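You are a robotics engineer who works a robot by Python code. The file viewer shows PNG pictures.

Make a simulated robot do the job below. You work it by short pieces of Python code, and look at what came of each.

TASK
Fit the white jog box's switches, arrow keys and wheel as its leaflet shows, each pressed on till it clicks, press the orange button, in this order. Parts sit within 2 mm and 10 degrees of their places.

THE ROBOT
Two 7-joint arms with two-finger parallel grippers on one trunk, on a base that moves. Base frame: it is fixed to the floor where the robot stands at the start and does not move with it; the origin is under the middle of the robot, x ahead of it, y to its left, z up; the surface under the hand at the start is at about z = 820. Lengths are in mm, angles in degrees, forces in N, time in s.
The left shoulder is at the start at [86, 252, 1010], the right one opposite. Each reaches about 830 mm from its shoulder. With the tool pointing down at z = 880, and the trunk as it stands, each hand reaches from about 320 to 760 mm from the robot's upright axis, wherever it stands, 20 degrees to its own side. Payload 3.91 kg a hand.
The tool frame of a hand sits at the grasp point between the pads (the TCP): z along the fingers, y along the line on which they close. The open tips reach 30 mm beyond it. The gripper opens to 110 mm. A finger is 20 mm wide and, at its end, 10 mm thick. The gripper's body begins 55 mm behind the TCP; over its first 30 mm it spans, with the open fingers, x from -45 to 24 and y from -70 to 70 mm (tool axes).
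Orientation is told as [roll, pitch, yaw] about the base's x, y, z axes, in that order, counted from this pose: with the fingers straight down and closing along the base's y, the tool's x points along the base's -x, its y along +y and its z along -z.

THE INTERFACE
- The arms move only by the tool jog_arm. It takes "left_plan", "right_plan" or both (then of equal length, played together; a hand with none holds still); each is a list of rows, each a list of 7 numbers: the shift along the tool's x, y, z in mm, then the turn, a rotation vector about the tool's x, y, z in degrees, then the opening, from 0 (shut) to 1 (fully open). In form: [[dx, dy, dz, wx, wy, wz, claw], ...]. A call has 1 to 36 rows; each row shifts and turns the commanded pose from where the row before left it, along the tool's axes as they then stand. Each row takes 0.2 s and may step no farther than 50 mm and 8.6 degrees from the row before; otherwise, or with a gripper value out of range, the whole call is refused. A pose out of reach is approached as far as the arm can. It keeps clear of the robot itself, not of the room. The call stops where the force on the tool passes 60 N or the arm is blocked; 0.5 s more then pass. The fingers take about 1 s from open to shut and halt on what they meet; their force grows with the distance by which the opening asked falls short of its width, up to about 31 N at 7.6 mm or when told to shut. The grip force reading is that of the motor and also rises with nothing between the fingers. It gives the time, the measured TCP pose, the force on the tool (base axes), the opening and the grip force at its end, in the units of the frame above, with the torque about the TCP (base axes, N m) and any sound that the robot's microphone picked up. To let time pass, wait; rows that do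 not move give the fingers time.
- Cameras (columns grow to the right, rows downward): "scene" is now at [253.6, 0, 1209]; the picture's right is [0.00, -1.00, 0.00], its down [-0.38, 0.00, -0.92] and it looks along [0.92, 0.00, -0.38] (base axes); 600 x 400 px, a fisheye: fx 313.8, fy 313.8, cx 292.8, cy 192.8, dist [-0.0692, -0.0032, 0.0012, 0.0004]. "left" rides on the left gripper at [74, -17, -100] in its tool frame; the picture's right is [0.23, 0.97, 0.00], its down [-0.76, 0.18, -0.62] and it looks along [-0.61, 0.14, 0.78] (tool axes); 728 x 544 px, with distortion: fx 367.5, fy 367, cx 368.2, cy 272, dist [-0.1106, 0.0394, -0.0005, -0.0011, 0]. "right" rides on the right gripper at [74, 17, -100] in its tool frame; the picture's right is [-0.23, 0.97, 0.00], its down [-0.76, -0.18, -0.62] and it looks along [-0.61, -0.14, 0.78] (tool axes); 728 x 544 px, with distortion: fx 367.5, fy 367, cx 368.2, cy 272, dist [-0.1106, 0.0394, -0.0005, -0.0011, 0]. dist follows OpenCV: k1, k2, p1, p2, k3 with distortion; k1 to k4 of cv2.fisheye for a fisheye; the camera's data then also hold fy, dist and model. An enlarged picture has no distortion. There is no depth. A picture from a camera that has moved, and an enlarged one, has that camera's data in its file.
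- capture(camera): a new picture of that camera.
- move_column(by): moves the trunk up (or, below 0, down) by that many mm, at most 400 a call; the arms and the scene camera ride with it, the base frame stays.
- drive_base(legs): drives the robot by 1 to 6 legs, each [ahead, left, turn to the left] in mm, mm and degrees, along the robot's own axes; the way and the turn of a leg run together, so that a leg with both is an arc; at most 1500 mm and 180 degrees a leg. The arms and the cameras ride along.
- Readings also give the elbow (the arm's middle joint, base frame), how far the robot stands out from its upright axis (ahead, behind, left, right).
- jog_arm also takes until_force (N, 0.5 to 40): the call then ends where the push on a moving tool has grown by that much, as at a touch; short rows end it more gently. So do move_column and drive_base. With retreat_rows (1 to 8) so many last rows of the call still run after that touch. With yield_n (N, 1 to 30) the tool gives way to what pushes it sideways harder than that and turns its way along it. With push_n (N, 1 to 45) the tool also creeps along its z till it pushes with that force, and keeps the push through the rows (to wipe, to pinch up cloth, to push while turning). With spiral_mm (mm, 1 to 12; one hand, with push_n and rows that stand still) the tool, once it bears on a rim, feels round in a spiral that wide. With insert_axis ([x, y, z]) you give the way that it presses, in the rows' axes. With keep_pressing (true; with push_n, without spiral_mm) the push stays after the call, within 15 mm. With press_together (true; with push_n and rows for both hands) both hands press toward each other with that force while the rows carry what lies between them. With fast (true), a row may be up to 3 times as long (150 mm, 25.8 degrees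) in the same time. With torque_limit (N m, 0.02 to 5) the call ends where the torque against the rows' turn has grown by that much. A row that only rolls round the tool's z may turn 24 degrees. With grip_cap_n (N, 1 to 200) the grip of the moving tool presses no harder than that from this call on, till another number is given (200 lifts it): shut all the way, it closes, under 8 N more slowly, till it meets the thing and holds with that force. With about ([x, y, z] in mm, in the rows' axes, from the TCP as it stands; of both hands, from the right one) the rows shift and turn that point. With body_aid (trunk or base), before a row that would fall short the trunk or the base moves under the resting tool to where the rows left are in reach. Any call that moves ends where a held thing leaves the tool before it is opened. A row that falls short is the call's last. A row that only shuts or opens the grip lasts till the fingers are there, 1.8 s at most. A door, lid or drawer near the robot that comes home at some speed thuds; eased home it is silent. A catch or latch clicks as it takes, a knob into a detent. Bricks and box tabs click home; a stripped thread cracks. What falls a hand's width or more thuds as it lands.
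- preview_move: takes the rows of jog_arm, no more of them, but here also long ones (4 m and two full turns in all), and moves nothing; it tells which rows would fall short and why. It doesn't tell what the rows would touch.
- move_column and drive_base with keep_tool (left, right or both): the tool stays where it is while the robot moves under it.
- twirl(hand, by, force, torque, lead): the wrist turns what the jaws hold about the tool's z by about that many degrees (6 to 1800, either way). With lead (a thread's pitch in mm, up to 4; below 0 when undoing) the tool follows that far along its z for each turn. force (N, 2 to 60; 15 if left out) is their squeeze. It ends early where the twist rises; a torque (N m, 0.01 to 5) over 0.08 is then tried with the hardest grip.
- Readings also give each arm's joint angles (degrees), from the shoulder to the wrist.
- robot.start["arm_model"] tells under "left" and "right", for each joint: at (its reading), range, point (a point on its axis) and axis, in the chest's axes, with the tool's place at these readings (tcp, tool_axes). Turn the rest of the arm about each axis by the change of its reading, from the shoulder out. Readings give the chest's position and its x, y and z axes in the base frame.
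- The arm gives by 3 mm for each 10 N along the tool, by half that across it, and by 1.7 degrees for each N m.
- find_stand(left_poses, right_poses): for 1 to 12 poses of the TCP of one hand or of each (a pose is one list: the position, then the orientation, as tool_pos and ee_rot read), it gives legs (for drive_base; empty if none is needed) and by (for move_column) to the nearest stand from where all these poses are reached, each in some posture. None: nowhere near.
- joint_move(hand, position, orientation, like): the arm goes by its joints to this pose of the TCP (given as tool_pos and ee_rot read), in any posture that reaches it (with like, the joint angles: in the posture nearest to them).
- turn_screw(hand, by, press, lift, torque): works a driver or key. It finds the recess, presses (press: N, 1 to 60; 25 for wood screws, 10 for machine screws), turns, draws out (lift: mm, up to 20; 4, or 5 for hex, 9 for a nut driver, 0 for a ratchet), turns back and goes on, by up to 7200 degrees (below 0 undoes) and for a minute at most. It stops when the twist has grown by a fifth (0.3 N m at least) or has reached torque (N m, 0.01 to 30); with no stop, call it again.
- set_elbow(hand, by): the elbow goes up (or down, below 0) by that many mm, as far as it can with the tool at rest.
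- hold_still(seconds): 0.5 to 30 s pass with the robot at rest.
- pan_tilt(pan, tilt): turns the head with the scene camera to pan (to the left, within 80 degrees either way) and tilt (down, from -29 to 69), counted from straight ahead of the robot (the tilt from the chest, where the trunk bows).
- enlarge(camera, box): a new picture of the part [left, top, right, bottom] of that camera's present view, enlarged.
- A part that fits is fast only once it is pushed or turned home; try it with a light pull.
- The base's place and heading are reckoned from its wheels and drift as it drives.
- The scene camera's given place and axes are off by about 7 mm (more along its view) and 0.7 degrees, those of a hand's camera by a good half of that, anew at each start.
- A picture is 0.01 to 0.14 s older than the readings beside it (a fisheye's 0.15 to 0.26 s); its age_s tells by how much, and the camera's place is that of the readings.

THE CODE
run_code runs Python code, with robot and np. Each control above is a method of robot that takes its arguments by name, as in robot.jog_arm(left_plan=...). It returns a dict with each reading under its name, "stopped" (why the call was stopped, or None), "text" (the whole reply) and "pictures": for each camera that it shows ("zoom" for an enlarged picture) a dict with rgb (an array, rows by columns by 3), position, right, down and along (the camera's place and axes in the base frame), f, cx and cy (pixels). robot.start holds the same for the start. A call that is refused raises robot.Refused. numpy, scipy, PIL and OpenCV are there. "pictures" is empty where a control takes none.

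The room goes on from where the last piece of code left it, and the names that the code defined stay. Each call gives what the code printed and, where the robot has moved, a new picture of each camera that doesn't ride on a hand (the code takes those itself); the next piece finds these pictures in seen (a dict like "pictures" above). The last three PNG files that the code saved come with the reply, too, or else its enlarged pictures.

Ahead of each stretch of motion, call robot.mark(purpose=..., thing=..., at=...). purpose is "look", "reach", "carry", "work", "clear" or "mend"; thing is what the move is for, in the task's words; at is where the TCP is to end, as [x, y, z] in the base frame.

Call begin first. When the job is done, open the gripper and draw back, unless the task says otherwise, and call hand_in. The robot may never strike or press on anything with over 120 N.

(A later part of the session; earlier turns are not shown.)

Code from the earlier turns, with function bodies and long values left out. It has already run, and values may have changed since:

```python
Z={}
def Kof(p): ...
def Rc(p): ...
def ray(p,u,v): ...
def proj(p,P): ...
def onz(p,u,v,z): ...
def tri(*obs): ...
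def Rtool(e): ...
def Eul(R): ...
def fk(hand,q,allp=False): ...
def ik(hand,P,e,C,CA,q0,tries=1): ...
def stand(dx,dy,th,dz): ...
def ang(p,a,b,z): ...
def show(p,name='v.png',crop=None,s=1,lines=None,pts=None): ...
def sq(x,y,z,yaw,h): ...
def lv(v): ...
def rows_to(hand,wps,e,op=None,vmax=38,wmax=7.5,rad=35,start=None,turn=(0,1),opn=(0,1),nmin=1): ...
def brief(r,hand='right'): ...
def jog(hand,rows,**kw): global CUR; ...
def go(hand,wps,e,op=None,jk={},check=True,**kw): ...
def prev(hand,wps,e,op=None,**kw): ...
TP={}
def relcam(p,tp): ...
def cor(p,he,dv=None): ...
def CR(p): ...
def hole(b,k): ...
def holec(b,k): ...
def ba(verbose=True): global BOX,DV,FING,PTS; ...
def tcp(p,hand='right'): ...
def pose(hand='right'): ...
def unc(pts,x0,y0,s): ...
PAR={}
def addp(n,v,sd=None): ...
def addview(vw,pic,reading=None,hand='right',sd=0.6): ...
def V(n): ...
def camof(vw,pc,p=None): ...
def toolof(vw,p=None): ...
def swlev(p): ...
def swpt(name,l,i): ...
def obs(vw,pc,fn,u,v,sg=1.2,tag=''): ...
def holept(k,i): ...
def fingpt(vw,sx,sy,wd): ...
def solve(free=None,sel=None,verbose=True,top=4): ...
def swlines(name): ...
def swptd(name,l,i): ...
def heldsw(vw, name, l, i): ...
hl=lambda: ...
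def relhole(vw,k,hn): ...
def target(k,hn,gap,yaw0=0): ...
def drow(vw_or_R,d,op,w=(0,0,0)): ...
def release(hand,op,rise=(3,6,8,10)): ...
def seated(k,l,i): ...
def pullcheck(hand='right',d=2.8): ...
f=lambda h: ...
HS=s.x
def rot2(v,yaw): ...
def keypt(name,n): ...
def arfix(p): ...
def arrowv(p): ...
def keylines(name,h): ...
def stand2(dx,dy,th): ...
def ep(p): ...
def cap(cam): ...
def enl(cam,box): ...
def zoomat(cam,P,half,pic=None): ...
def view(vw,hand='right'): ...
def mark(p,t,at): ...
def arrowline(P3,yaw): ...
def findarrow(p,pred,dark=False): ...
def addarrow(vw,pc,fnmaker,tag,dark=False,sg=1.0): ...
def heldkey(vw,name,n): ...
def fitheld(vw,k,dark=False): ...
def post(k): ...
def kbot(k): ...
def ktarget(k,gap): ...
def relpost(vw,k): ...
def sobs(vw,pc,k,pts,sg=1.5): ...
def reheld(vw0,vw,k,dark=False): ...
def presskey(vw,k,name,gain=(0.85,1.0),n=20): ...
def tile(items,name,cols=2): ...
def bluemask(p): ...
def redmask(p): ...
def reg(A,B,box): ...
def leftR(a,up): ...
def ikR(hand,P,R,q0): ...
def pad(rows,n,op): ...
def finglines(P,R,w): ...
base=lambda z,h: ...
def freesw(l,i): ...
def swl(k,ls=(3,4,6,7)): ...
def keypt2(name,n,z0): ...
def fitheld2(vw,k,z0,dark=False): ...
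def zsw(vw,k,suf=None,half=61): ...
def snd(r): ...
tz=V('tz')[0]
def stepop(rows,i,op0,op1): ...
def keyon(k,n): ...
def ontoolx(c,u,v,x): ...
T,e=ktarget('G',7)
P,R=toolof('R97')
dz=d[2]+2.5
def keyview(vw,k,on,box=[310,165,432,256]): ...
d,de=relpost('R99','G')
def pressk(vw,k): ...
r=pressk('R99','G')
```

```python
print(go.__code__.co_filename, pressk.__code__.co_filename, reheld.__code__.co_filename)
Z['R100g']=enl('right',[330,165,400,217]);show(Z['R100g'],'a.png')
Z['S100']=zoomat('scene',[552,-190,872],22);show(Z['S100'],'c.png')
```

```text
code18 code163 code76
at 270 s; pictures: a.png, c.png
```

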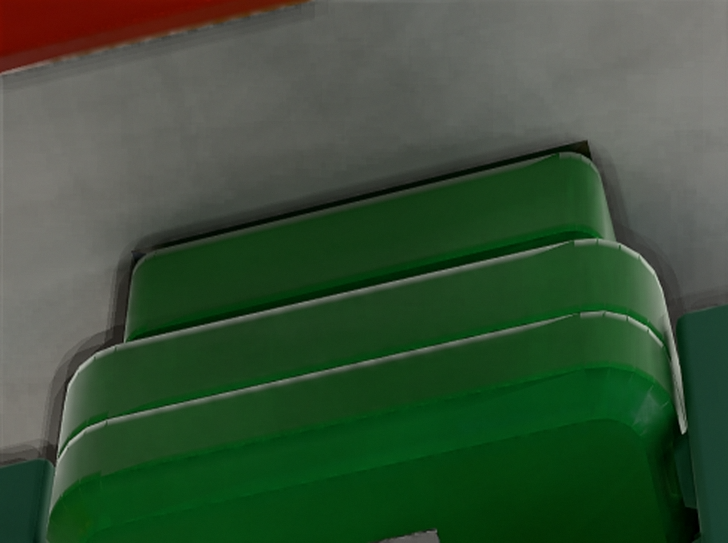

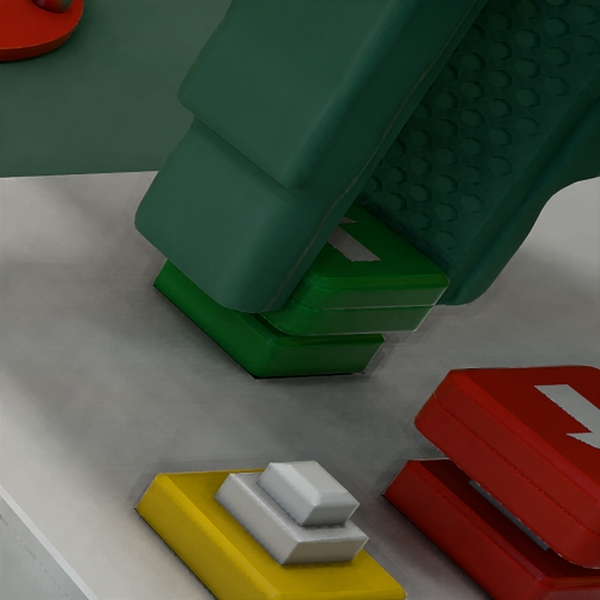

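```python
for vw in ['R38','R39','R41','R42','R43','R44','R46','R47','R48','R49','R50','R51','R52','R55','R56','R61','R63','R64','R76','R77','R12','R19','R24','R25','R87','R94','R100']:
    if vw in TP: print(vw,toolof(vw)[0],Eul(toolof(vw)[1]))
tile([(k,(0,0,720,540),0.7) for k in('R47','R48','R49','R52','R56','R64')],'a.png',3)
tile([(k,(60,150,460,450),1.2) for k in('S47','S48','S49','S52','S56','S64')],'b.png',3)
```

```text
R38 [ 506.69 -230.63  905.53] [-0.15 -0.4  -1.53]
R39 [ 507.2  -230.98  909.91] [-0.13 -0.6  -1.96]
R41 [ 507.43 -231.57  906.28] [-0.07  0.13 -1.89]
R42 [ 506.28 -231.64  905.71] [-0.21 -0.13 -2.02]
R43 [ 507.43 -230.7   905.4 ] [-0.08 -0.29 -1.98]
R44 [ 506.67 -231.99  912.22] [ 0.13  0.25 -1.97]
R46 [ 508.7  -231.47  918.85] [-0.11  0.16 -1.95]
R47 [ 506.68 -230.46  905.29] [-0.03 -0.14 -2.06]
R48 [ 507.09 -231.13  893.59] [-0.05 -0.28 -1.59]
R49 [ 507.76 -227.8   895.39] [-3.92 -0.22 -1.86]
R50 [ 507.6  -229.72  910.42] [-0.09  0.04 -1.68]
R51 [ 507.88 -230.83  895.12] [-0.16  0.08 -1.55]
R52 [ 507.45 -231.03  894.76] [-0.11 -0.38 -1.67]
R55 [ 507.1  -231.88  921.55] [ 0.01  0.24 -1.54]
R56 [ 508.21 -230.22  914.23] [ 0.1  -0.46 -1.79]
R61 [ 507.78 -230.67  920.84] [ 0.04  0.09 -1.79]
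R63 [ 508.91 -231.12  917.99] [ 0.12  0.17 -1.83]
R64 [ 507.01 -230.86  905.24] [-0.01 -0.38 -1.92]
R76 [ 507.31 -231.04  899.15] [-0.1  -0.13 -1.54]
R77 [ 507.85 -231.05  893.35] [ 0.03 -0.08 -1.68]
R12 [ 510.03 -231.25  891.2 ] [-0.13 -0.28 -1.68]
R19 [ 511.03 -188.97  891.68] [ 0.2   0.06 -2.34]
R24 [ 511.15 -145.98  890.43] [-0.    0.03 -1.75]
R25 [ 511.56 -146.74  892.5 ] [-0.16 -0.34 -1.78]
R87 [ 509.47 -230.93  905.02] [ 0.03  0.12 -1.1 ]
R94 [ 508.54 -188.1   904.89] [ 0.04  0.08 -2.17]
R100 [ 550.88 -189.71  906.28] [-0.05 -0.04 -2.25]
at 270 s; pictures: a.png, b.png
```

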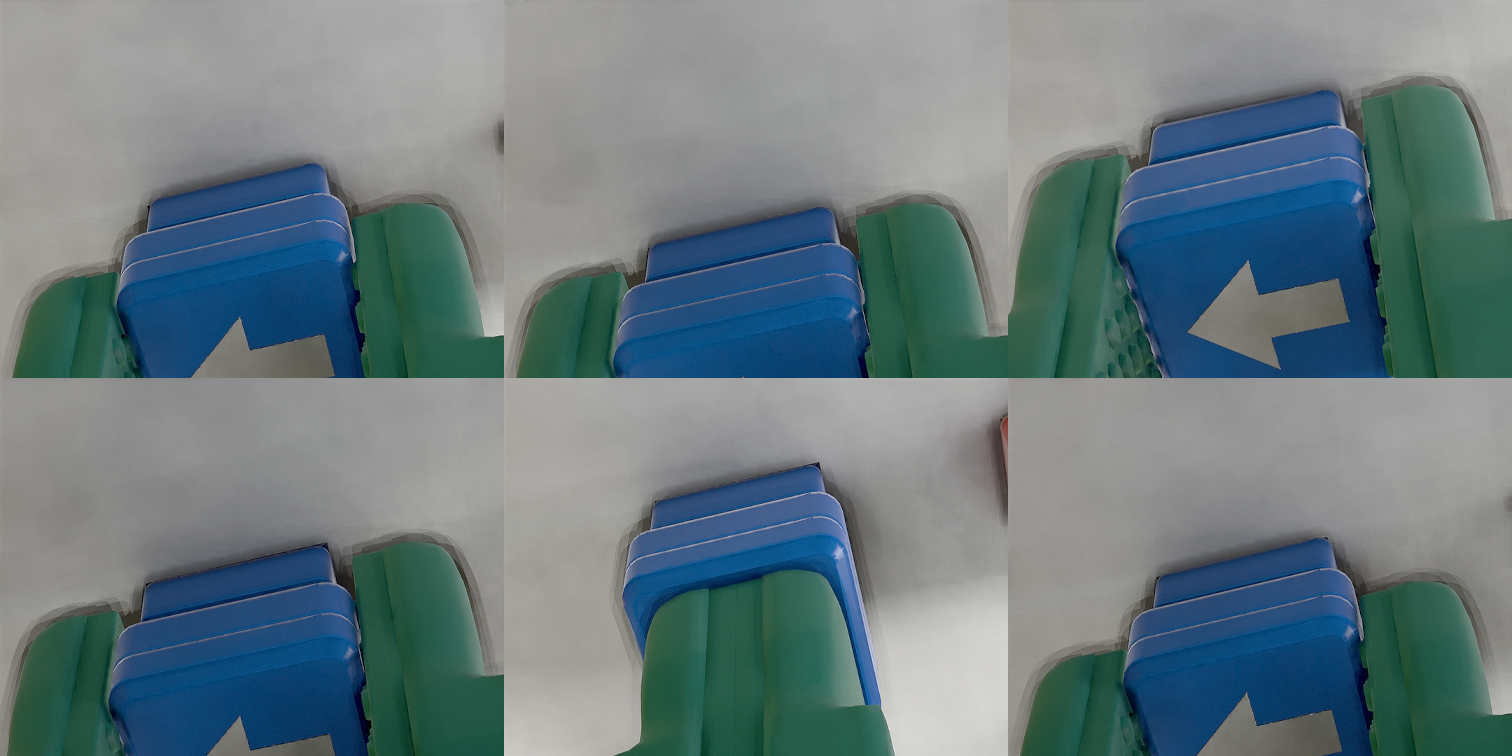

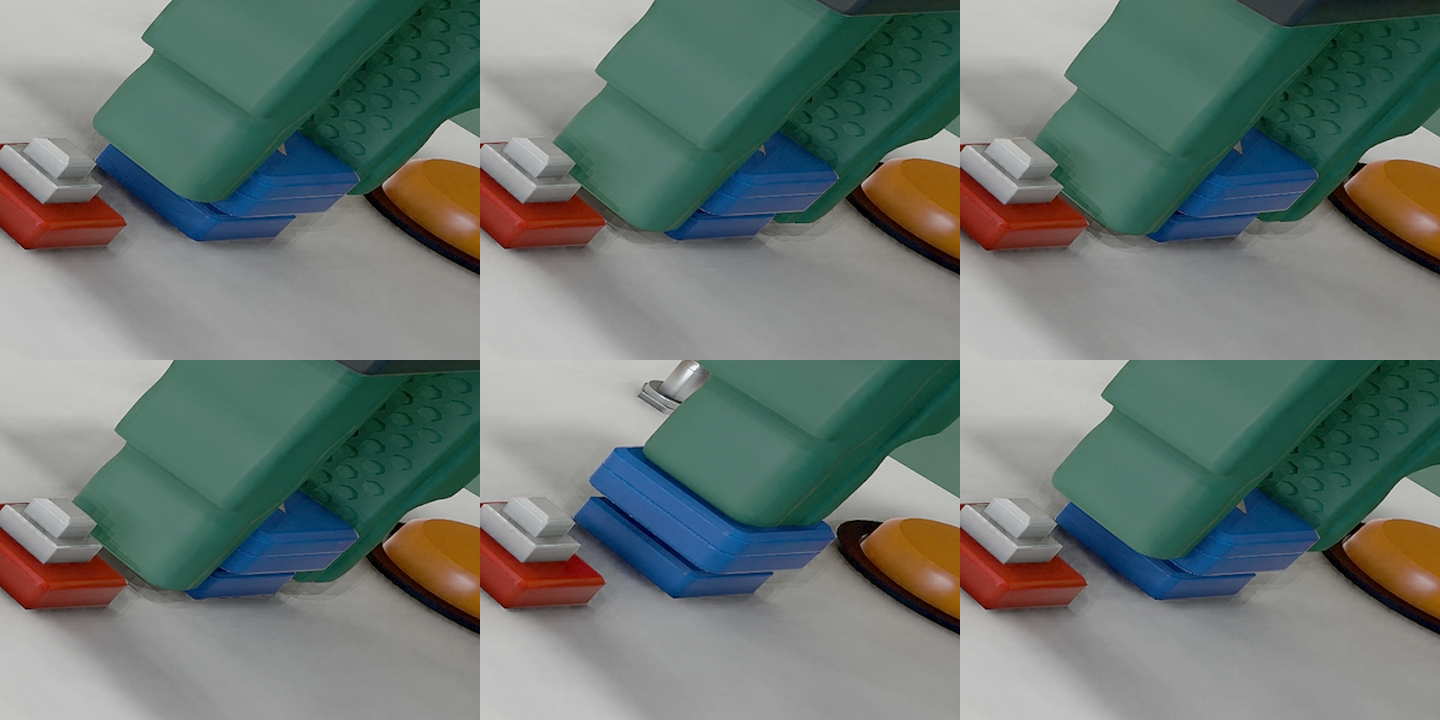

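```python
P,R=toolof('R100');mark('mend','green switch',P+[0,0,13.5])
r=jog('right',[drow('R100',[-0.4,0,1.5],0.0)]+[drow('R100',[0,0,z_],0.0) for z_ in(1,0.8,0.8,1.4,2,2.5,2.2,1.3)],until_force=2.5);snd(r)
keyview('R101','G','BR',[310,150,432,241]);Z['S101']=zoomat('scene',[552,-190,872],22);show(Z['S101'],'c.png')
```

```text
t 271.4 pos [550.7, -191.8, 909.1] rot [0.0, -0.1, -2.3] F [0.2, 0.4, 0.0] T [0.02, 0.02, 0.0] w 24.0 gf 30.8 
  q [66.3, 130.0, -4.4, 133.5, 133.3, -82.9, 53.8] stopped: stopped in row 5 (right hand): the force on the tool changed by as much as was asked; the commanded pose now lies on the row's line, as far along as the tool got
  >> right joints allow a turn about the tool's z of: [130.0, -240.0]
  >> stopped in row 5 (right hand): the force on the tool changed by as much as was asked; the commanded pose now lies on the row's line, as far along as the tool got
[] stopped in row 5 (right hand): the force on the tool changed by as much as was asked; the commanded pose now lies on the row's line, as far along as the tool got
onB shift [-29.48 -25.33] err 0.14
onR shift [-26.73 -29.03] err 0.15
dvR101 [ 0.02 -0.01 -0.07  2.07  0.96 -0.02] sd [0.08 0.08 0.05 0.18 0.18 0.16]
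rms 0.53 [('R101R', 'onRtip', np.float64(1.3)), ('R101B', 'onBtip', np.float64(1.0)), ('R101B', 'onBhl', np.float64(0.6)), ('R101B', 'onBir', np.float64(0.5))]
[ 551.42 -190.49  909.3 ] (array([0.35, 0.42, 5.1 ]), array([ 0.03, -0.1 , -0.27]))
at 271 s; pictures: scene, a.png, c.png
```

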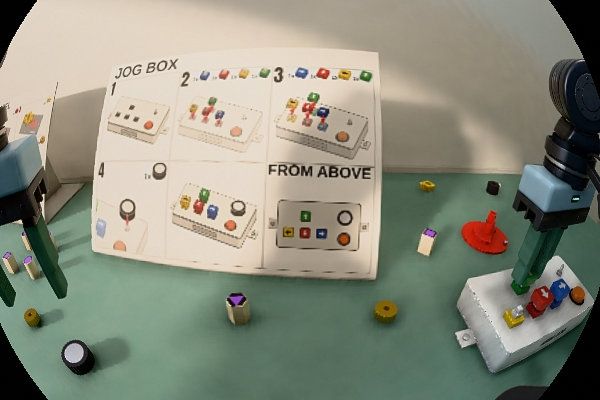

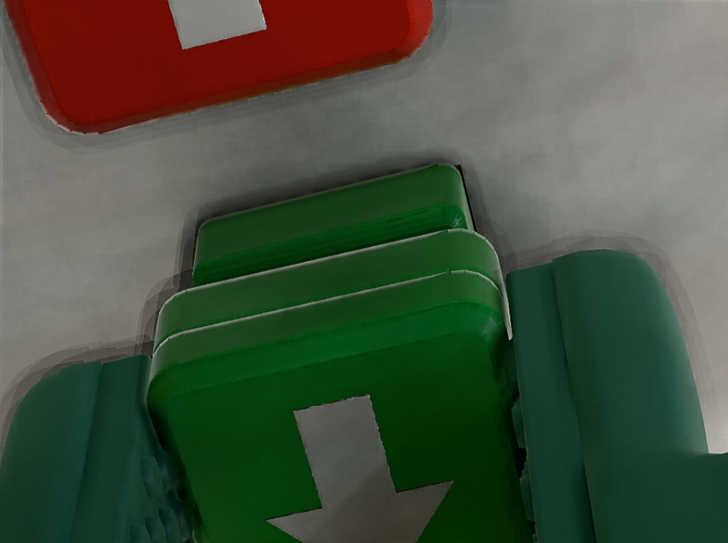

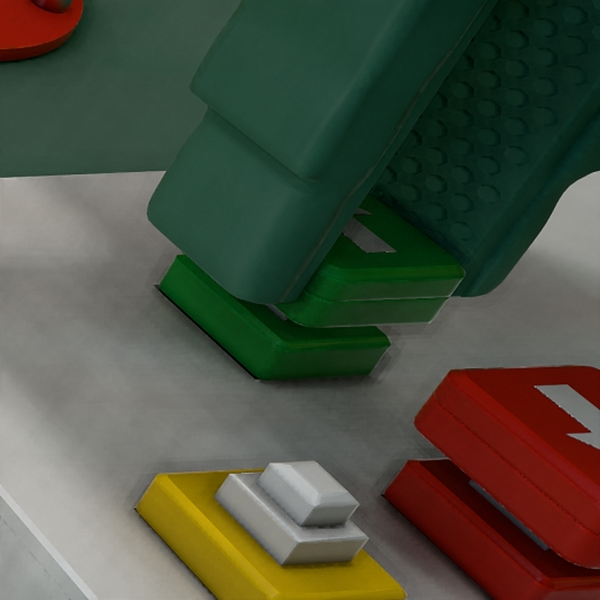

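```python
r=jog('right',[drow('R101',[0.15,0.25,1.2],0.0)]+[drow('R101',[0,0,z_],0.0) for z_ in(2,2.8,2.8,1.7)],until_force=4);snd(r)
keyview('R102','G','BR',[310,150,432,241]);Z['S102']=zoomat('scene',[552,-190,872],22);show(Z['S102'],'c.png')
```

```text
t 272.9 pos [551.7, -191.2, 919.0] rot [0.0, -0.1, -2.3] F [0.5, 0.5, 0.2] T [-0.04, 0.03, 0.02] w 24.0 gf 30.7 
  q [66.3, 130.5, -3.2, 132.1, 134.5, -84.3, 53.2] stopped: None
  >> right joints allow a turn about the tool's z of: [130.0, -240.0]
[] None
onB shift [ -5.13 -19.03] err 0.14
onR shift [ -3.57 -19.67] err 0.14
dvR102 [-0.02 -0.    0.05  0.57 -0.59  0.24] sd [0.08 0.08 0.05 0.2  0.19 0.17]
rms 0.55 [('R102R', 'onRtip', np.float64(1.1)), ('R102B', 'onBtr', np.float64(0.8)), ('R102B', 'onBtip', np.float64(0.7)), ('R102B', 'onBhl', np.float64(0.6))]
[ 551.92 -190.66  919.57] (array([-0.12,  0.54, -5.18]), array([ 0.11, -0.06, -0.32]))
at 273 s; pictures: scene, a.png, c.png
```

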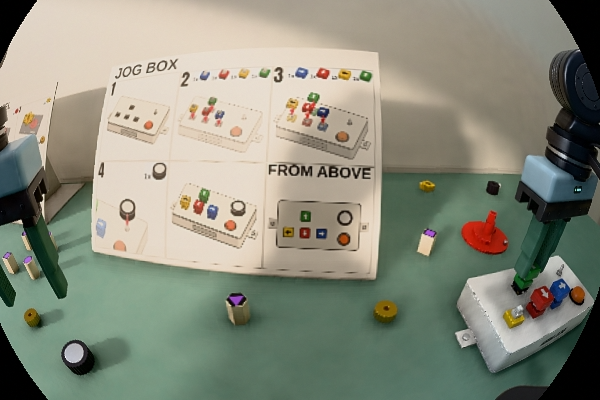

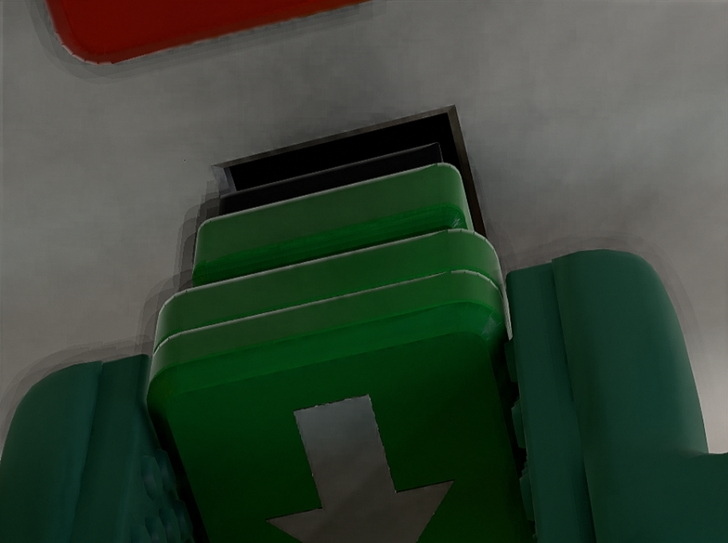

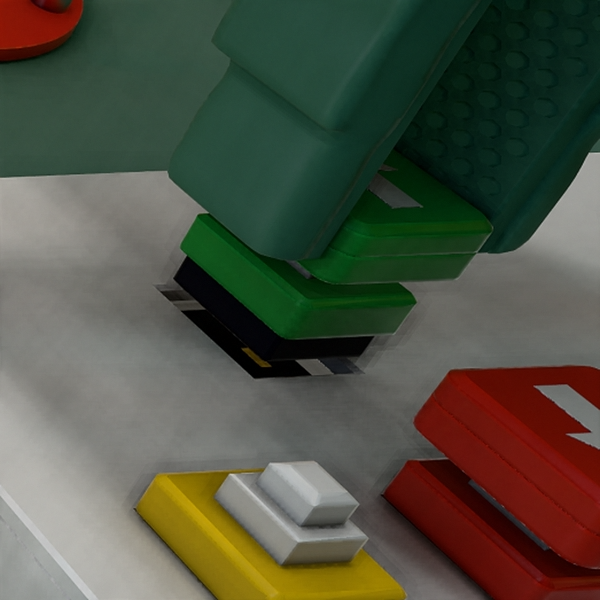

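```python
mark('mend','green switch',ktarget('G',-9.5)[0])
r=jog('right',[drow('R102',[-0.25,0.4,-1.2],0.0,(0,0,0.2))]+[drow('R102',[0,0,-z_],0.0) for z_ in(1.6,2,2,2,2,1.4,0.8)],until_force=4);snd(r)
keyview('R103','G','BR',[310,150,432,241])
```

```text
t 274.8 pos [551.6, -190.8, 906.9] rot [0.0, 0.0, -1.9] F [1.4, 1.1, 1.8] T [0.04, -0.03, -0.05] w 24.0 gf 31.0 
  q [66.6, 129.6, -4.6, 133.7, 133.0, -82.9, 53.6] stopped: None
  >> right joints allow a turn about the tool's z of: [130.0, -240.0]
[] None
onB shift [-13.03 -25.94] err 0.14
onR shift [-11.79 -28.49] err 0.15
dvR103 [ 0.   -0.01 -0.04  2.13  0.39  0.23] sd [0.08 0.08 0.04 0.18 0.17 0.16]
rms 0.57 [('R103R', 'onRtip', np.float64(1.4)), ('R103B', 'onBtip', np.float64(0.9)), ('R103B', 'onBhl', np.float64(0.6)), ('R103B', 'onBil', np.float64(0.5))]
[ 551.31 -190.53  907.95] (array([0.41, 0.4 , 6.45]), array([ 0.13, -0.2 ,  0.18]))
at 275 s; pictures: scene, a.png
```

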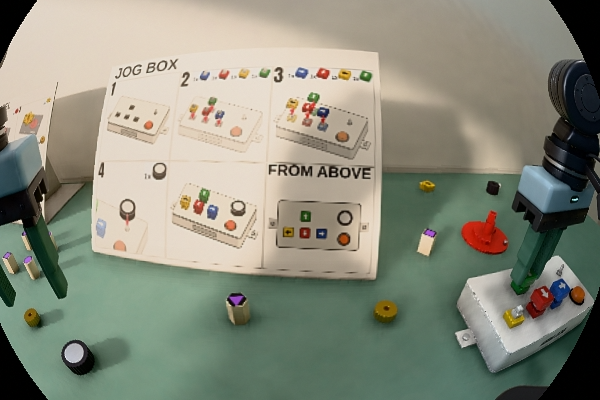

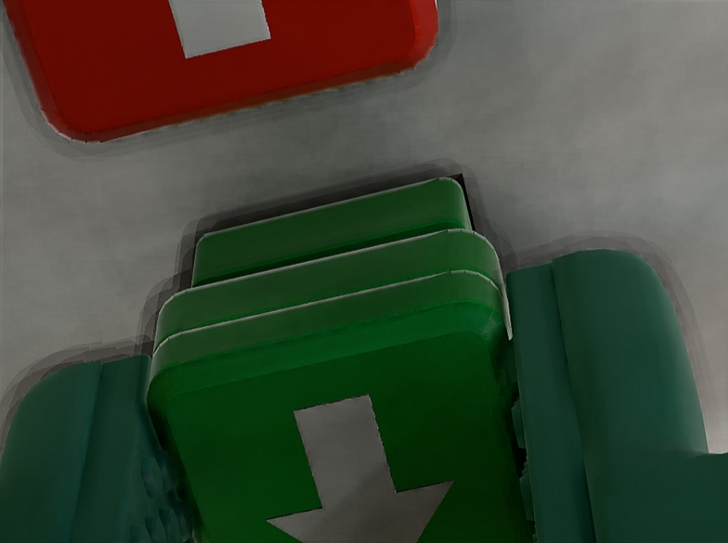

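```python
mark('work','green switch',ktarget('G',-9.5)[0])
r=jog('right',[drow('R103',[0.3,0.3,-1.0],0.0),drow('R103',[0.1,0.15,-1.0],0.0),drow('R103',[0,0,-0.7],0.0)]+[[0,0,0,0,0,0,0]]*2);snd(r)
keyview('R104','G','BR',[310,150,432,241])
```

```text
t 275.9 pos [551.8, -189.6, 905.1] rot [-0.1, 0.0, -1.9] F [1.4, -1.7, 5.2] T [0.02, -0.01, -0.03] w 24.0 gf 30.8 
  q [66.0, 129.6, -4.4, 133.9, 132.7, -82.5, 53.8] stopped: None
  >> left_mean force: [-0.08, 0.0, 0.11]
  >> right_mean force: [-0.24, -1.0, 5.44]
  >> right joints allow a turn about the tool's z of: [130.0, -240.0]
[] None
onB shift [ -1.92 -20.6 ] err 0.15
onR shift [ -0.86 -22.91] err 0.14
dvR104 [ 0.01 -0.   -0.07  1.18 -0.52  0.13] sd [0.08 0.08 0.05 0.18 0.17 0.16]
rms 0.56 [('R104R', 'onRtip', np.float64(1.3)), ('R104B', 'onBtip', np.float64(1.0)), ('R104B', 'onBir', np.float64(0.8)), ('R104B', 'onBhl', np.float64(0.6))]
[ 551.41 -189.59  906.1 ] (array([ 0.35, -0.45,  8.3 ]), array([-0.03, -0.12,  0.19]))
at 276 s; pictures: scene, a.png
```

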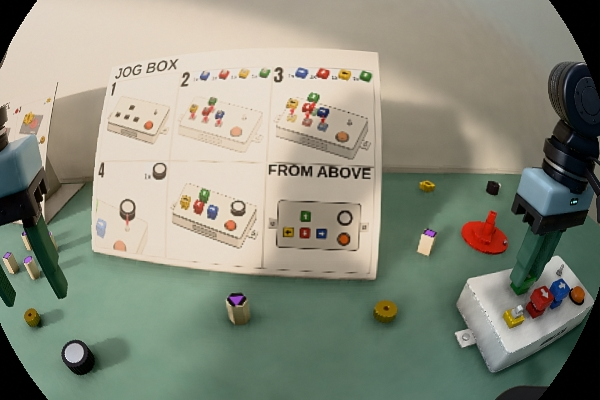

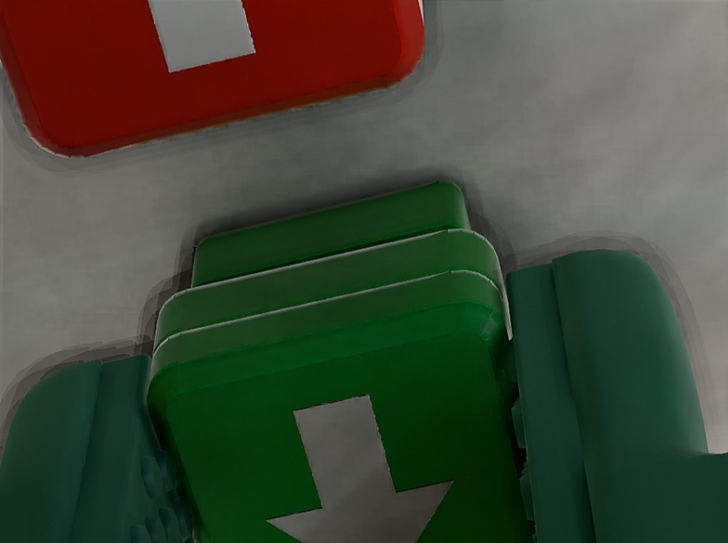

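```python
for i in range(5):
    c=np.array([0.25,-0.4,0]) if i==0 else np.zeros(3)
    r=jog('right',[drow('R104',c/3+[0,0,-0.3],0.0)]*3+[[0,0,0,0,0,0,0]]*2);snd(r)
    if 'snap' in r['text'] or 'pop' in r['text']:break
keyview('R105','G','BR',[310,150,432,241])
```

```text
t 277.0 pos [552.1, -189.6, 905.1] rot [-0.1, 0.1, -1.9] F [-2.6, -0.5, 7.6] T [-0.04, 0.05, 0.02] w 24.0 gf 31.1 
  q [65.9, 129.6, -4.4, 133.8, 132.7, -82.6, 53.8] stopped: None
  >> left_mean force: [0.17, -0.11, 0.07]
  >> right_mean force: [-2.44, -0.68, 7.92]
  >> right joints allow a turn about the tool's z of: [130.0, -240.0]
[] None
t 278.1 pos [551.4, -190.2, 905.3] rot [-0.1, 0.1, -1.9] F [-1.9, -0.6, 10.3] T [-0.03, 0.05, -0.02] w 24.0 gf 31.3 
  q [65.8, 129.6, -4.4, 133.7, 132.7, -82.5, 53.8] stopped: None
  >> left_mean force: [-0.09, 0.11, -0.22]
  >> right_mean force: [-1.99, -0.72, 10.54]
  >> right joints allow a turn about the tool's z of: [130.0, -240.0]
[] None
t 279.2 pos [551.3, -190.1, 905.3] rot [0.0, -0.3, -2.1] F [-0.2, -0.9, 13.4] T [-0.04, 0.0, 0.03] w 24.0 gf 31.2 
  q [66.0, 129.6, -4.4, 133.9, 132.6, -82.4, 53.9] stopped: None
  >> left_mean force: [0.11, 0.05, -0.44]
  >> right_mean force: [0.08, -1.39, 13.09]
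  >> right joints allow a turn about the tool's z of: [130.0, -240.0]
[] None
t 280.3 pos [551.3, -190.1, 905.3] rot [0.0, -0.4, -2.0] F [-0.9, -1.5, 15.0] T [0.01, 0.02, 0.01] w 24.0 gf 31.6 
  q [66.0, 129.6, -4.4, 133.9, 132.5, -82.4, 53.9] stopped: None
  >> left_mean force: [-0.12, -0.15, -0.46]
  >> right_mean force: [-0.24, -1.12, 15.24]
  >> right joints allow a turn about the tool's z of: [130.0, -240.0]
[] None
t 281.4 pos [551.3, -190.1, 905.3] rot [0.0, -0.4, -2.0] F [0.4, -1.9, 17.7] T [-0.03, 0.0, -0.04] w 24.0 gf 30.8 
  q [66.0, 129.6, -4.5, 133.9, 132.5, -82.4, 53.9] stopped: None
  >> left_mean force: [-0.16, -0.15, 0.38]
  >> right_mean force: [-0.54, -1.71, 17.9]
  >> right joints allow a turn about the tool's z of: [130.0, -240.0]
[] None
onB shift [-14.46 -15.34] err 0.14
onR shift [-13.88 -17.21] err 0.16
dvR105 [ 0.01 -0.   -0.04  0.13  0.63  0.01] sd [0.08 0.08 0.04 0.18 0.17 0.16]
rms 0.58 [('R105B', 'onBhl', np.float64(1.3)), ('R105R', 'onRtip', np.float64(1.2)), ('R105B', 'onBtip', np.float64(0.9)), ('R105R', 'onRil', np.float64(0.4))]
[ 551.85 -189.51  905.89] (array([-0.28, -0.48,  8.5 ]), array([-0.1 , -0.43,  0.09]))
at 281 s; pictures: scene, a.png
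```

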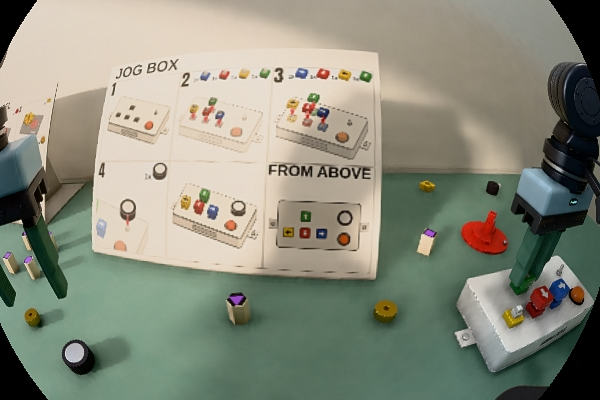

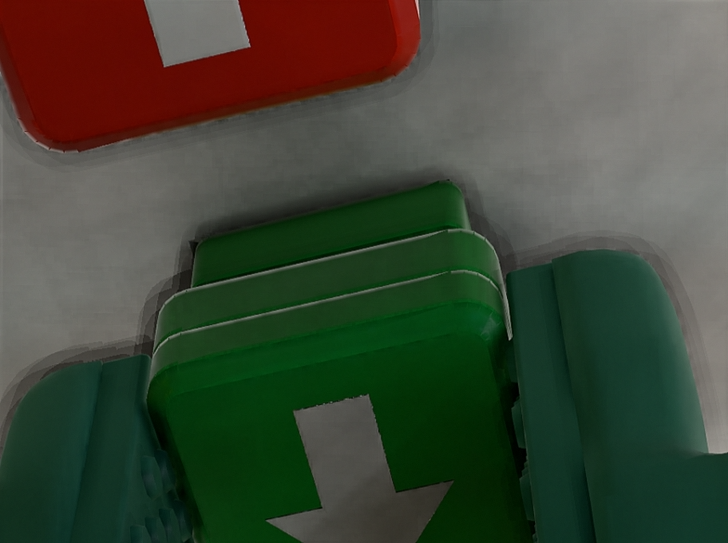

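```python
r=jog('right',[drow('R105',[0.05,-0.4,0.3],0.0),drow('R105',[0.05,-0.35,0.6],0.0)]+[drow('R105',[0,0,0.8],0.0)]*4+[[0,0,0,0,0,0,0]]*2);snd(r)
keyview('R106','G','BR',[310,165,432,256])
tile([(k,(150,50,550,260),1.8) for k in('R94','R106','R87','R100')],'b.png')
```

```text
t 283.1 pos [551.5, -190.5, 905.4] rot [0.1, -0.2, -1.9] F [0.1, 1.1, 7.5] T [0.06, 0.02, -0.01] w 24.0 gf 31.2 
  q [66.2, 129.4, -4.7, 133.8, 132.6, -82.6, 53.7] stopped: None
  >> left_mean force: [-0.43, 0.23, 0.33]
  >> right_mean force: [0.41, 1.38, 7.58]
  >> right joints allow a turn about the tool's z of: [130.0, -240.0]
[] None
onB shift [-26.21 -22.78] err 0.15
onR shift [-23.03 -26.37] err 0.15
dvR106 [ 0.02 -0.01 -0.07  1.68  1.32 -0.61] sd [0.08 0.08 0.05 0.18 0.17 0.16]
rms 0.55 [('R106R', 'onRtip', np.float64(1.3)), ('R106B', 'onBtip', np.float64(1.0)), ('R106B', 'onBhl', np.float64(0.8)), ('R106B', 'onBir', np.float64(0.5))]
[ 552.15 -189.96  905.94] (array([-0.44, -0.11,  8.45]), array([ 0.05, -0.2 ,  0.16]))
at 283 s; pictures: scene, a.png, b.png
```

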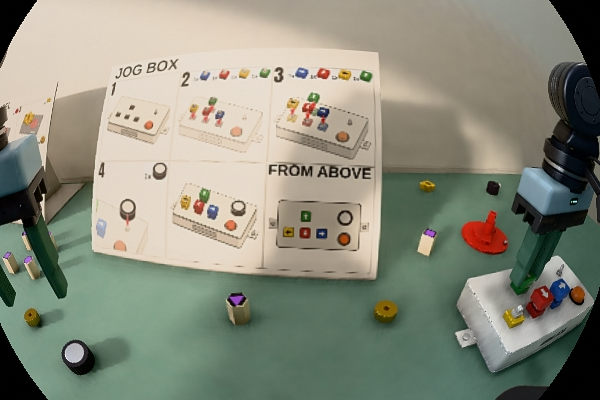

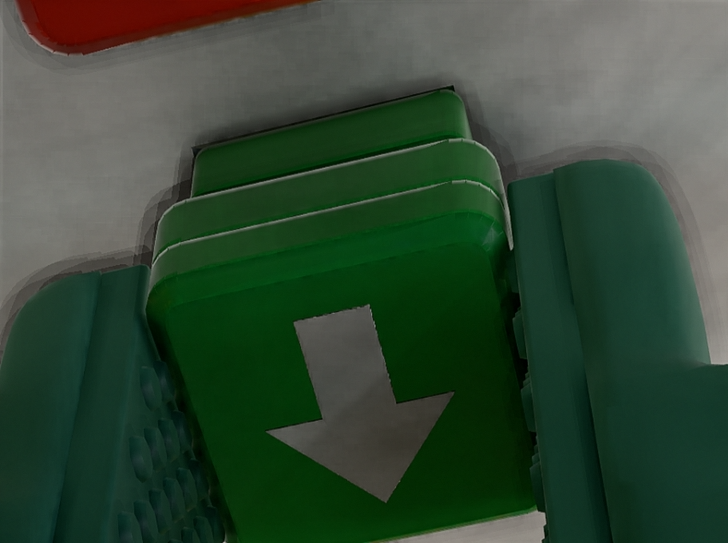

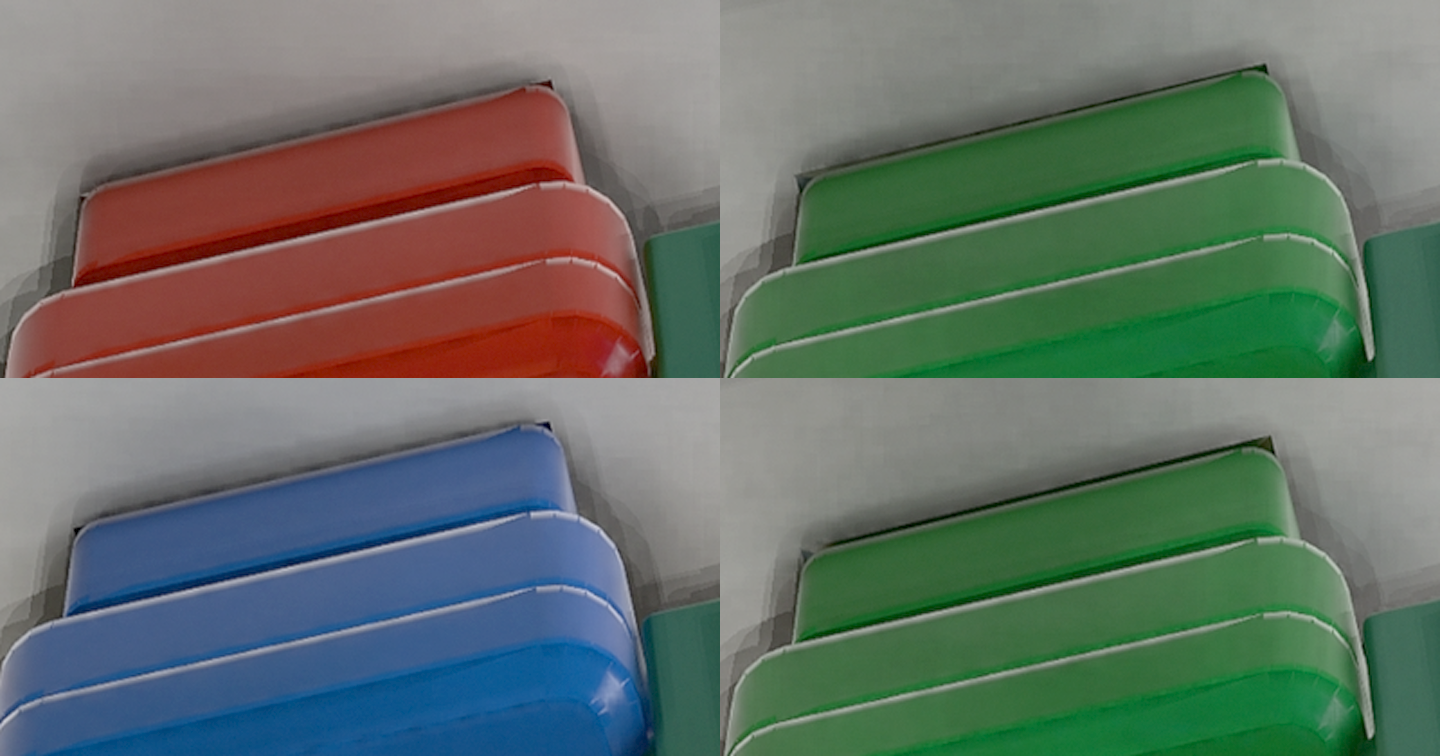

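```python
r=jog('right',[drow('R106',[-0.05,0.0,-1.0],0.0)]*2+[drow('R106',[0,0,-1.0],0.0)]*4+[[0,0,0,0,0,0,0]]*3);snd(r)
keyview('R107','G','BR',[310,165,432,256])
```

```text
t 285.0 pos [551.0, -190.7, 905.4] rot [0.1, -0.4, -1.9] F [0.8, 0.4, 16.7] T [0.02, -0.09, -0.01] w 24.0 gf 31.1 
  q [66.4, 129.4, -4.8, 133.9, 132.4, -82.5, 53.8] stopped: None
  >> left_mean force: [0.18, 0.04, 0.18]
  >> right_mean force: [-0.5, 0.41, 20.04]
  >> right joints allow a turn about the tool's z of: [130.0, -240.0]
  >> heard: snap
['heard: snap'] None
onB shift [-15.96 -29.83] err 0.14
onR shift [-12.76 -33.09] err 0.14
dvR107 [ 0.01 -0.01 -0.03  1.73 -0.05  0.33] sd [0.08 0.08 0.04 0.18 0.17 0.15]
rms 0.52 [('R107R', 'onRtip', np.float64(1.1)), ('R107B', 'onBtip', np.float64(0.9)), ('R107B', 'onBhl', np.float64(0.6)), ('R107R', 'onRhr', np.float64(0.5))]
[ 551.79 -190.16  905.87] (array([-0.11,  0.09,  8.53]), array([ 0.03, -0.27,  0.09]))
at 285 s; pictures: scene, a.png
```

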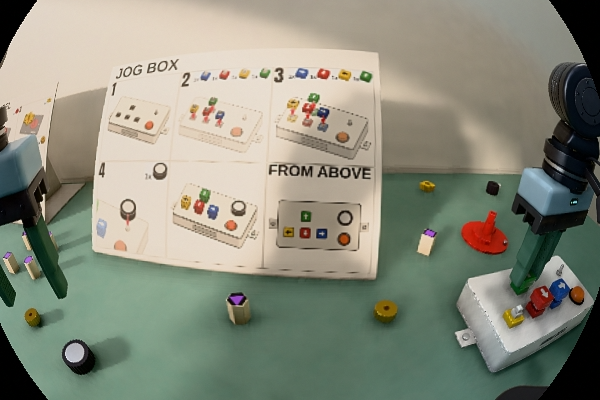

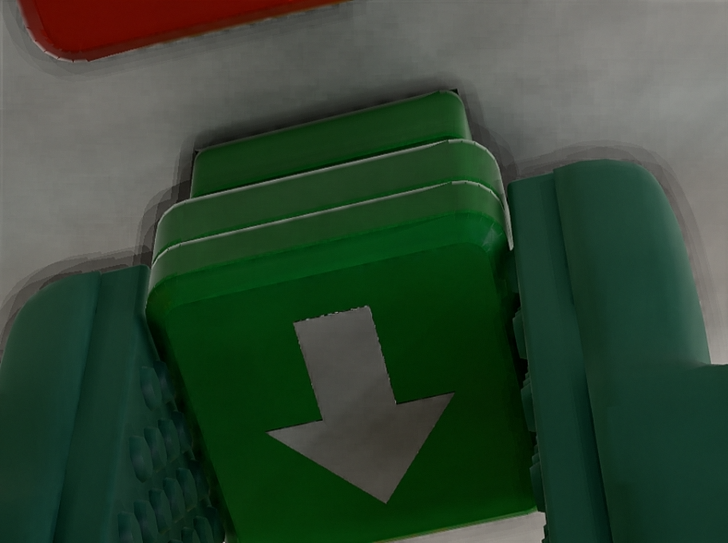

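```python
mark('clear','green arrow key',[552,-190,932])
r=jog('right',[[0,0,-2.5,0,0,0,0.29],[0,0,-2.5,0,0,0,0.29],[0,0,0,0,0,0,0.29]]);snd(r)
keyview('R108','G','BR',[310,165,432,256])
Z['S108y']=zoomat('scene',[903,-229.5,830],12);show(Z['S108y'],'b.png')
print(onz(cor(Z['S108y'],HS),300,300,tz+12.2))
```

```text
t 286.1 pos [551.5, -191.6, 902.7] rot [0.1, -0.4, -2.0] F [0.3, 0.0, 0.3] T [0.02, -0.02, -0.01] w 32.2 gf 0.2 
  q [66.4, 129.3, -5.0, 134.2, 132.2, -82.2, 54.0] stopped: None
  >> right joints allow a turn about the tool's z of: [130.0, -240.0]
[] None
onB shift [-19.25 -17.99] err 0.14
onR shift [-16.92 -19.61] err 0.14
dvR108 [-0.   -0.    0.01  0.28  0.22 -0.65] sd [0.08 0.08 0.04 0.17 0.16 0.15]
rms 0.53 [('R108B', 'onBtip', np.float64(1.0)), ('R108R', 'onRtip', np.float64(0.9)), ('R108B', 'onBil', np.float64(0.8)), ('R108R', 'onRhr', np.float64(0.8))]
[ 552.41 -190.38  903.48] (array([-0.76,  0.22, 10.91]), array([ 0.18, -0.3 ,  0.12]))
[ 908.67 -231.14  832.24]
at 286 s; pictures: scene, a.png, b.png
```

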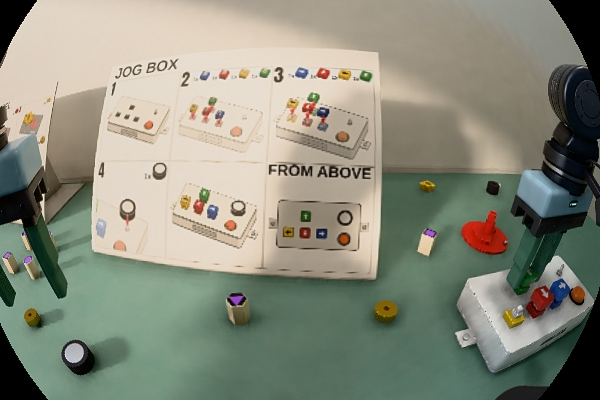

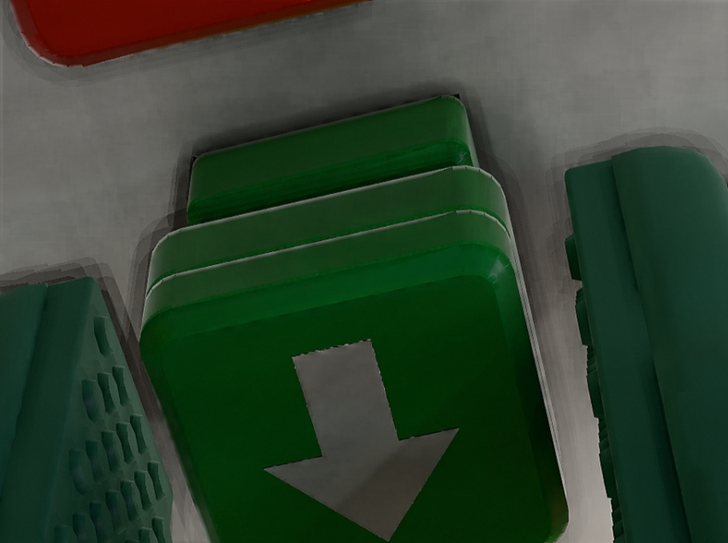

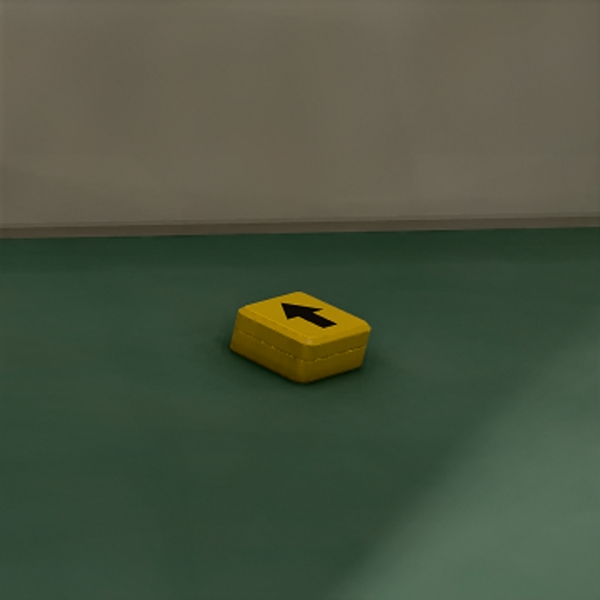

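```python
addarrow('R108','R108',lambda n:keyon('G',n),'onG') if False else None
c=cor(Z['S108y'],HS)
print('key',onz(c,304,314,tz+12.2),'arrow',ang(c,(330,325),(281,303),tz+12.2))
for uv in((20,238),(300,234),(580,228)):print('table edge',onz(c,*uv,tz))
print(c['position'])
c=camof('R88','R88full');print([onz(c,u/1.5,v/1.5,tz) for u,v in((1010,520),(1085,462))])
c=camof('R95','R95full');print([onz(c,u/1.5,v/1.5,tz) for u,v in((5,447),(170,560))])
P,R=pose()
for yw in(22.6,-67.4):
    prev('right',[[P[0],P[1],950],[880,-229,945],[900,-229,853]],[0,0,yw],0.42,start=(P,R))
prev('right',[[P[0],P[1],950],[511,-147,950],[511,-147,905]],[0,0,88.4],0.42,start=(P,R))
Z['S108h']=zoomat('scene',[540,-200,1000],95);show(Z['S108h'],'b.png')
```

```text
key [ 900.03 -227.75  832.24] arrow (np.float64(23.38479179191923), array([ 900.06, -228.13,  832.24]))
table edge [ 983.71 -184.04  820.04]
table edge [ 978.88 -270.52  820.04]
table edge [ 975.48 -358.61  820.04]
[ 380.31  102.78 1093.44]
[array([ 970.77, -434.3 ,  820.04]), array([ 970.48, -392.34,  820.04])]
[array([ 967.48, -527.82,  820.04]), array([ 969.6 , -439.52,  820.04])]
15 rows every row is in reach
15 rows every row is in reach
15 rows every row is in reach
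at 286 s; pictures: scene, b.png
```

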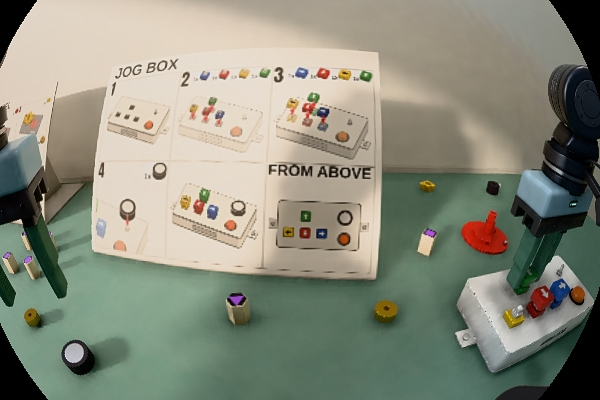

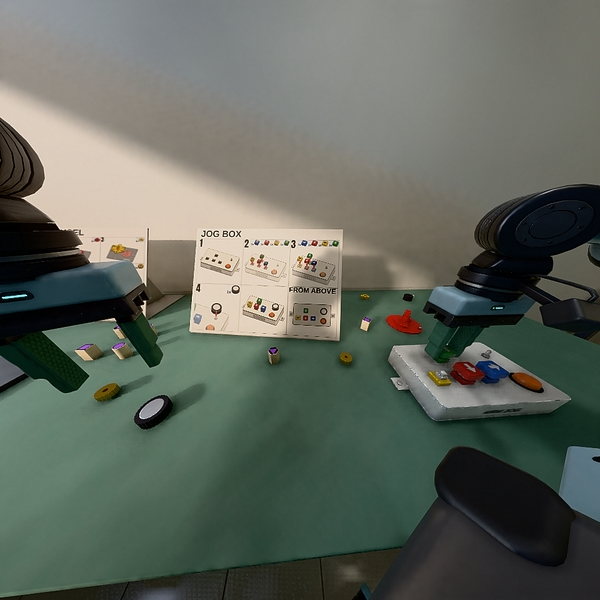

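```python
addp('Yk',[895,-228,23.0])
k=V('Yk');e=[0,0,k[2]];H=np.array([k[0]-14,k[1]-6,884.])
P,R=pose()
up=[[0,0,-5.,0,0,0,0.29],[0,0,-9.,0,0,0,0.29],[0,0,-12.,0,0,0,0.29]]
P1=P+R@np.array([0,0,-26.])
rows=rows_to('right',[[P1[0],P1[1],950],[k[0]-45,k[1]-6,940],H],e,0.29,start=(P1,R),vmax=38,rad=25,turn=(0.08,0.8))
rows=up+stepop(rows,3,0.29,0.42)
pv=robot.preview_move(right_plan=rows)['text'];print(len(rows),pv)
assert 'every row is in reach' in pv
mark('reach','yellow arrow key',[k[0],k[1],tz+33.3])
r=jog('right',rows);snd(r)
view('R109');Z['R109']=zoomat('right',[k[0],k[1],tz+12],70,pic=camof('R109','R109full'));show(Z['R109full'],'a.png',s=1.5);show(Z['R109'],'b.png')
Z['S109']=zoomat('scene',[900,-230,940],70);show(Z['S109'],'c.png')
```

```text
16 every row is in reach
t 289.8 pos [881.8, -235.2, 880.1] rot [-0.3, 0.1, 23.0] F [-0.2, -0.4, 0.7] T [0.0, -0.01, 0.0] w 46.1 gf 0.0 
  q [-6.7, 136.7, 27.7, 52.6, 130.8, -87.6, -9.7] stopped: None
  >> right joints allow a turn about the tool's z of: [190.0, -160.0]
[] None
at 290 s; pictures: scene, a.png, b.png, c.png
```

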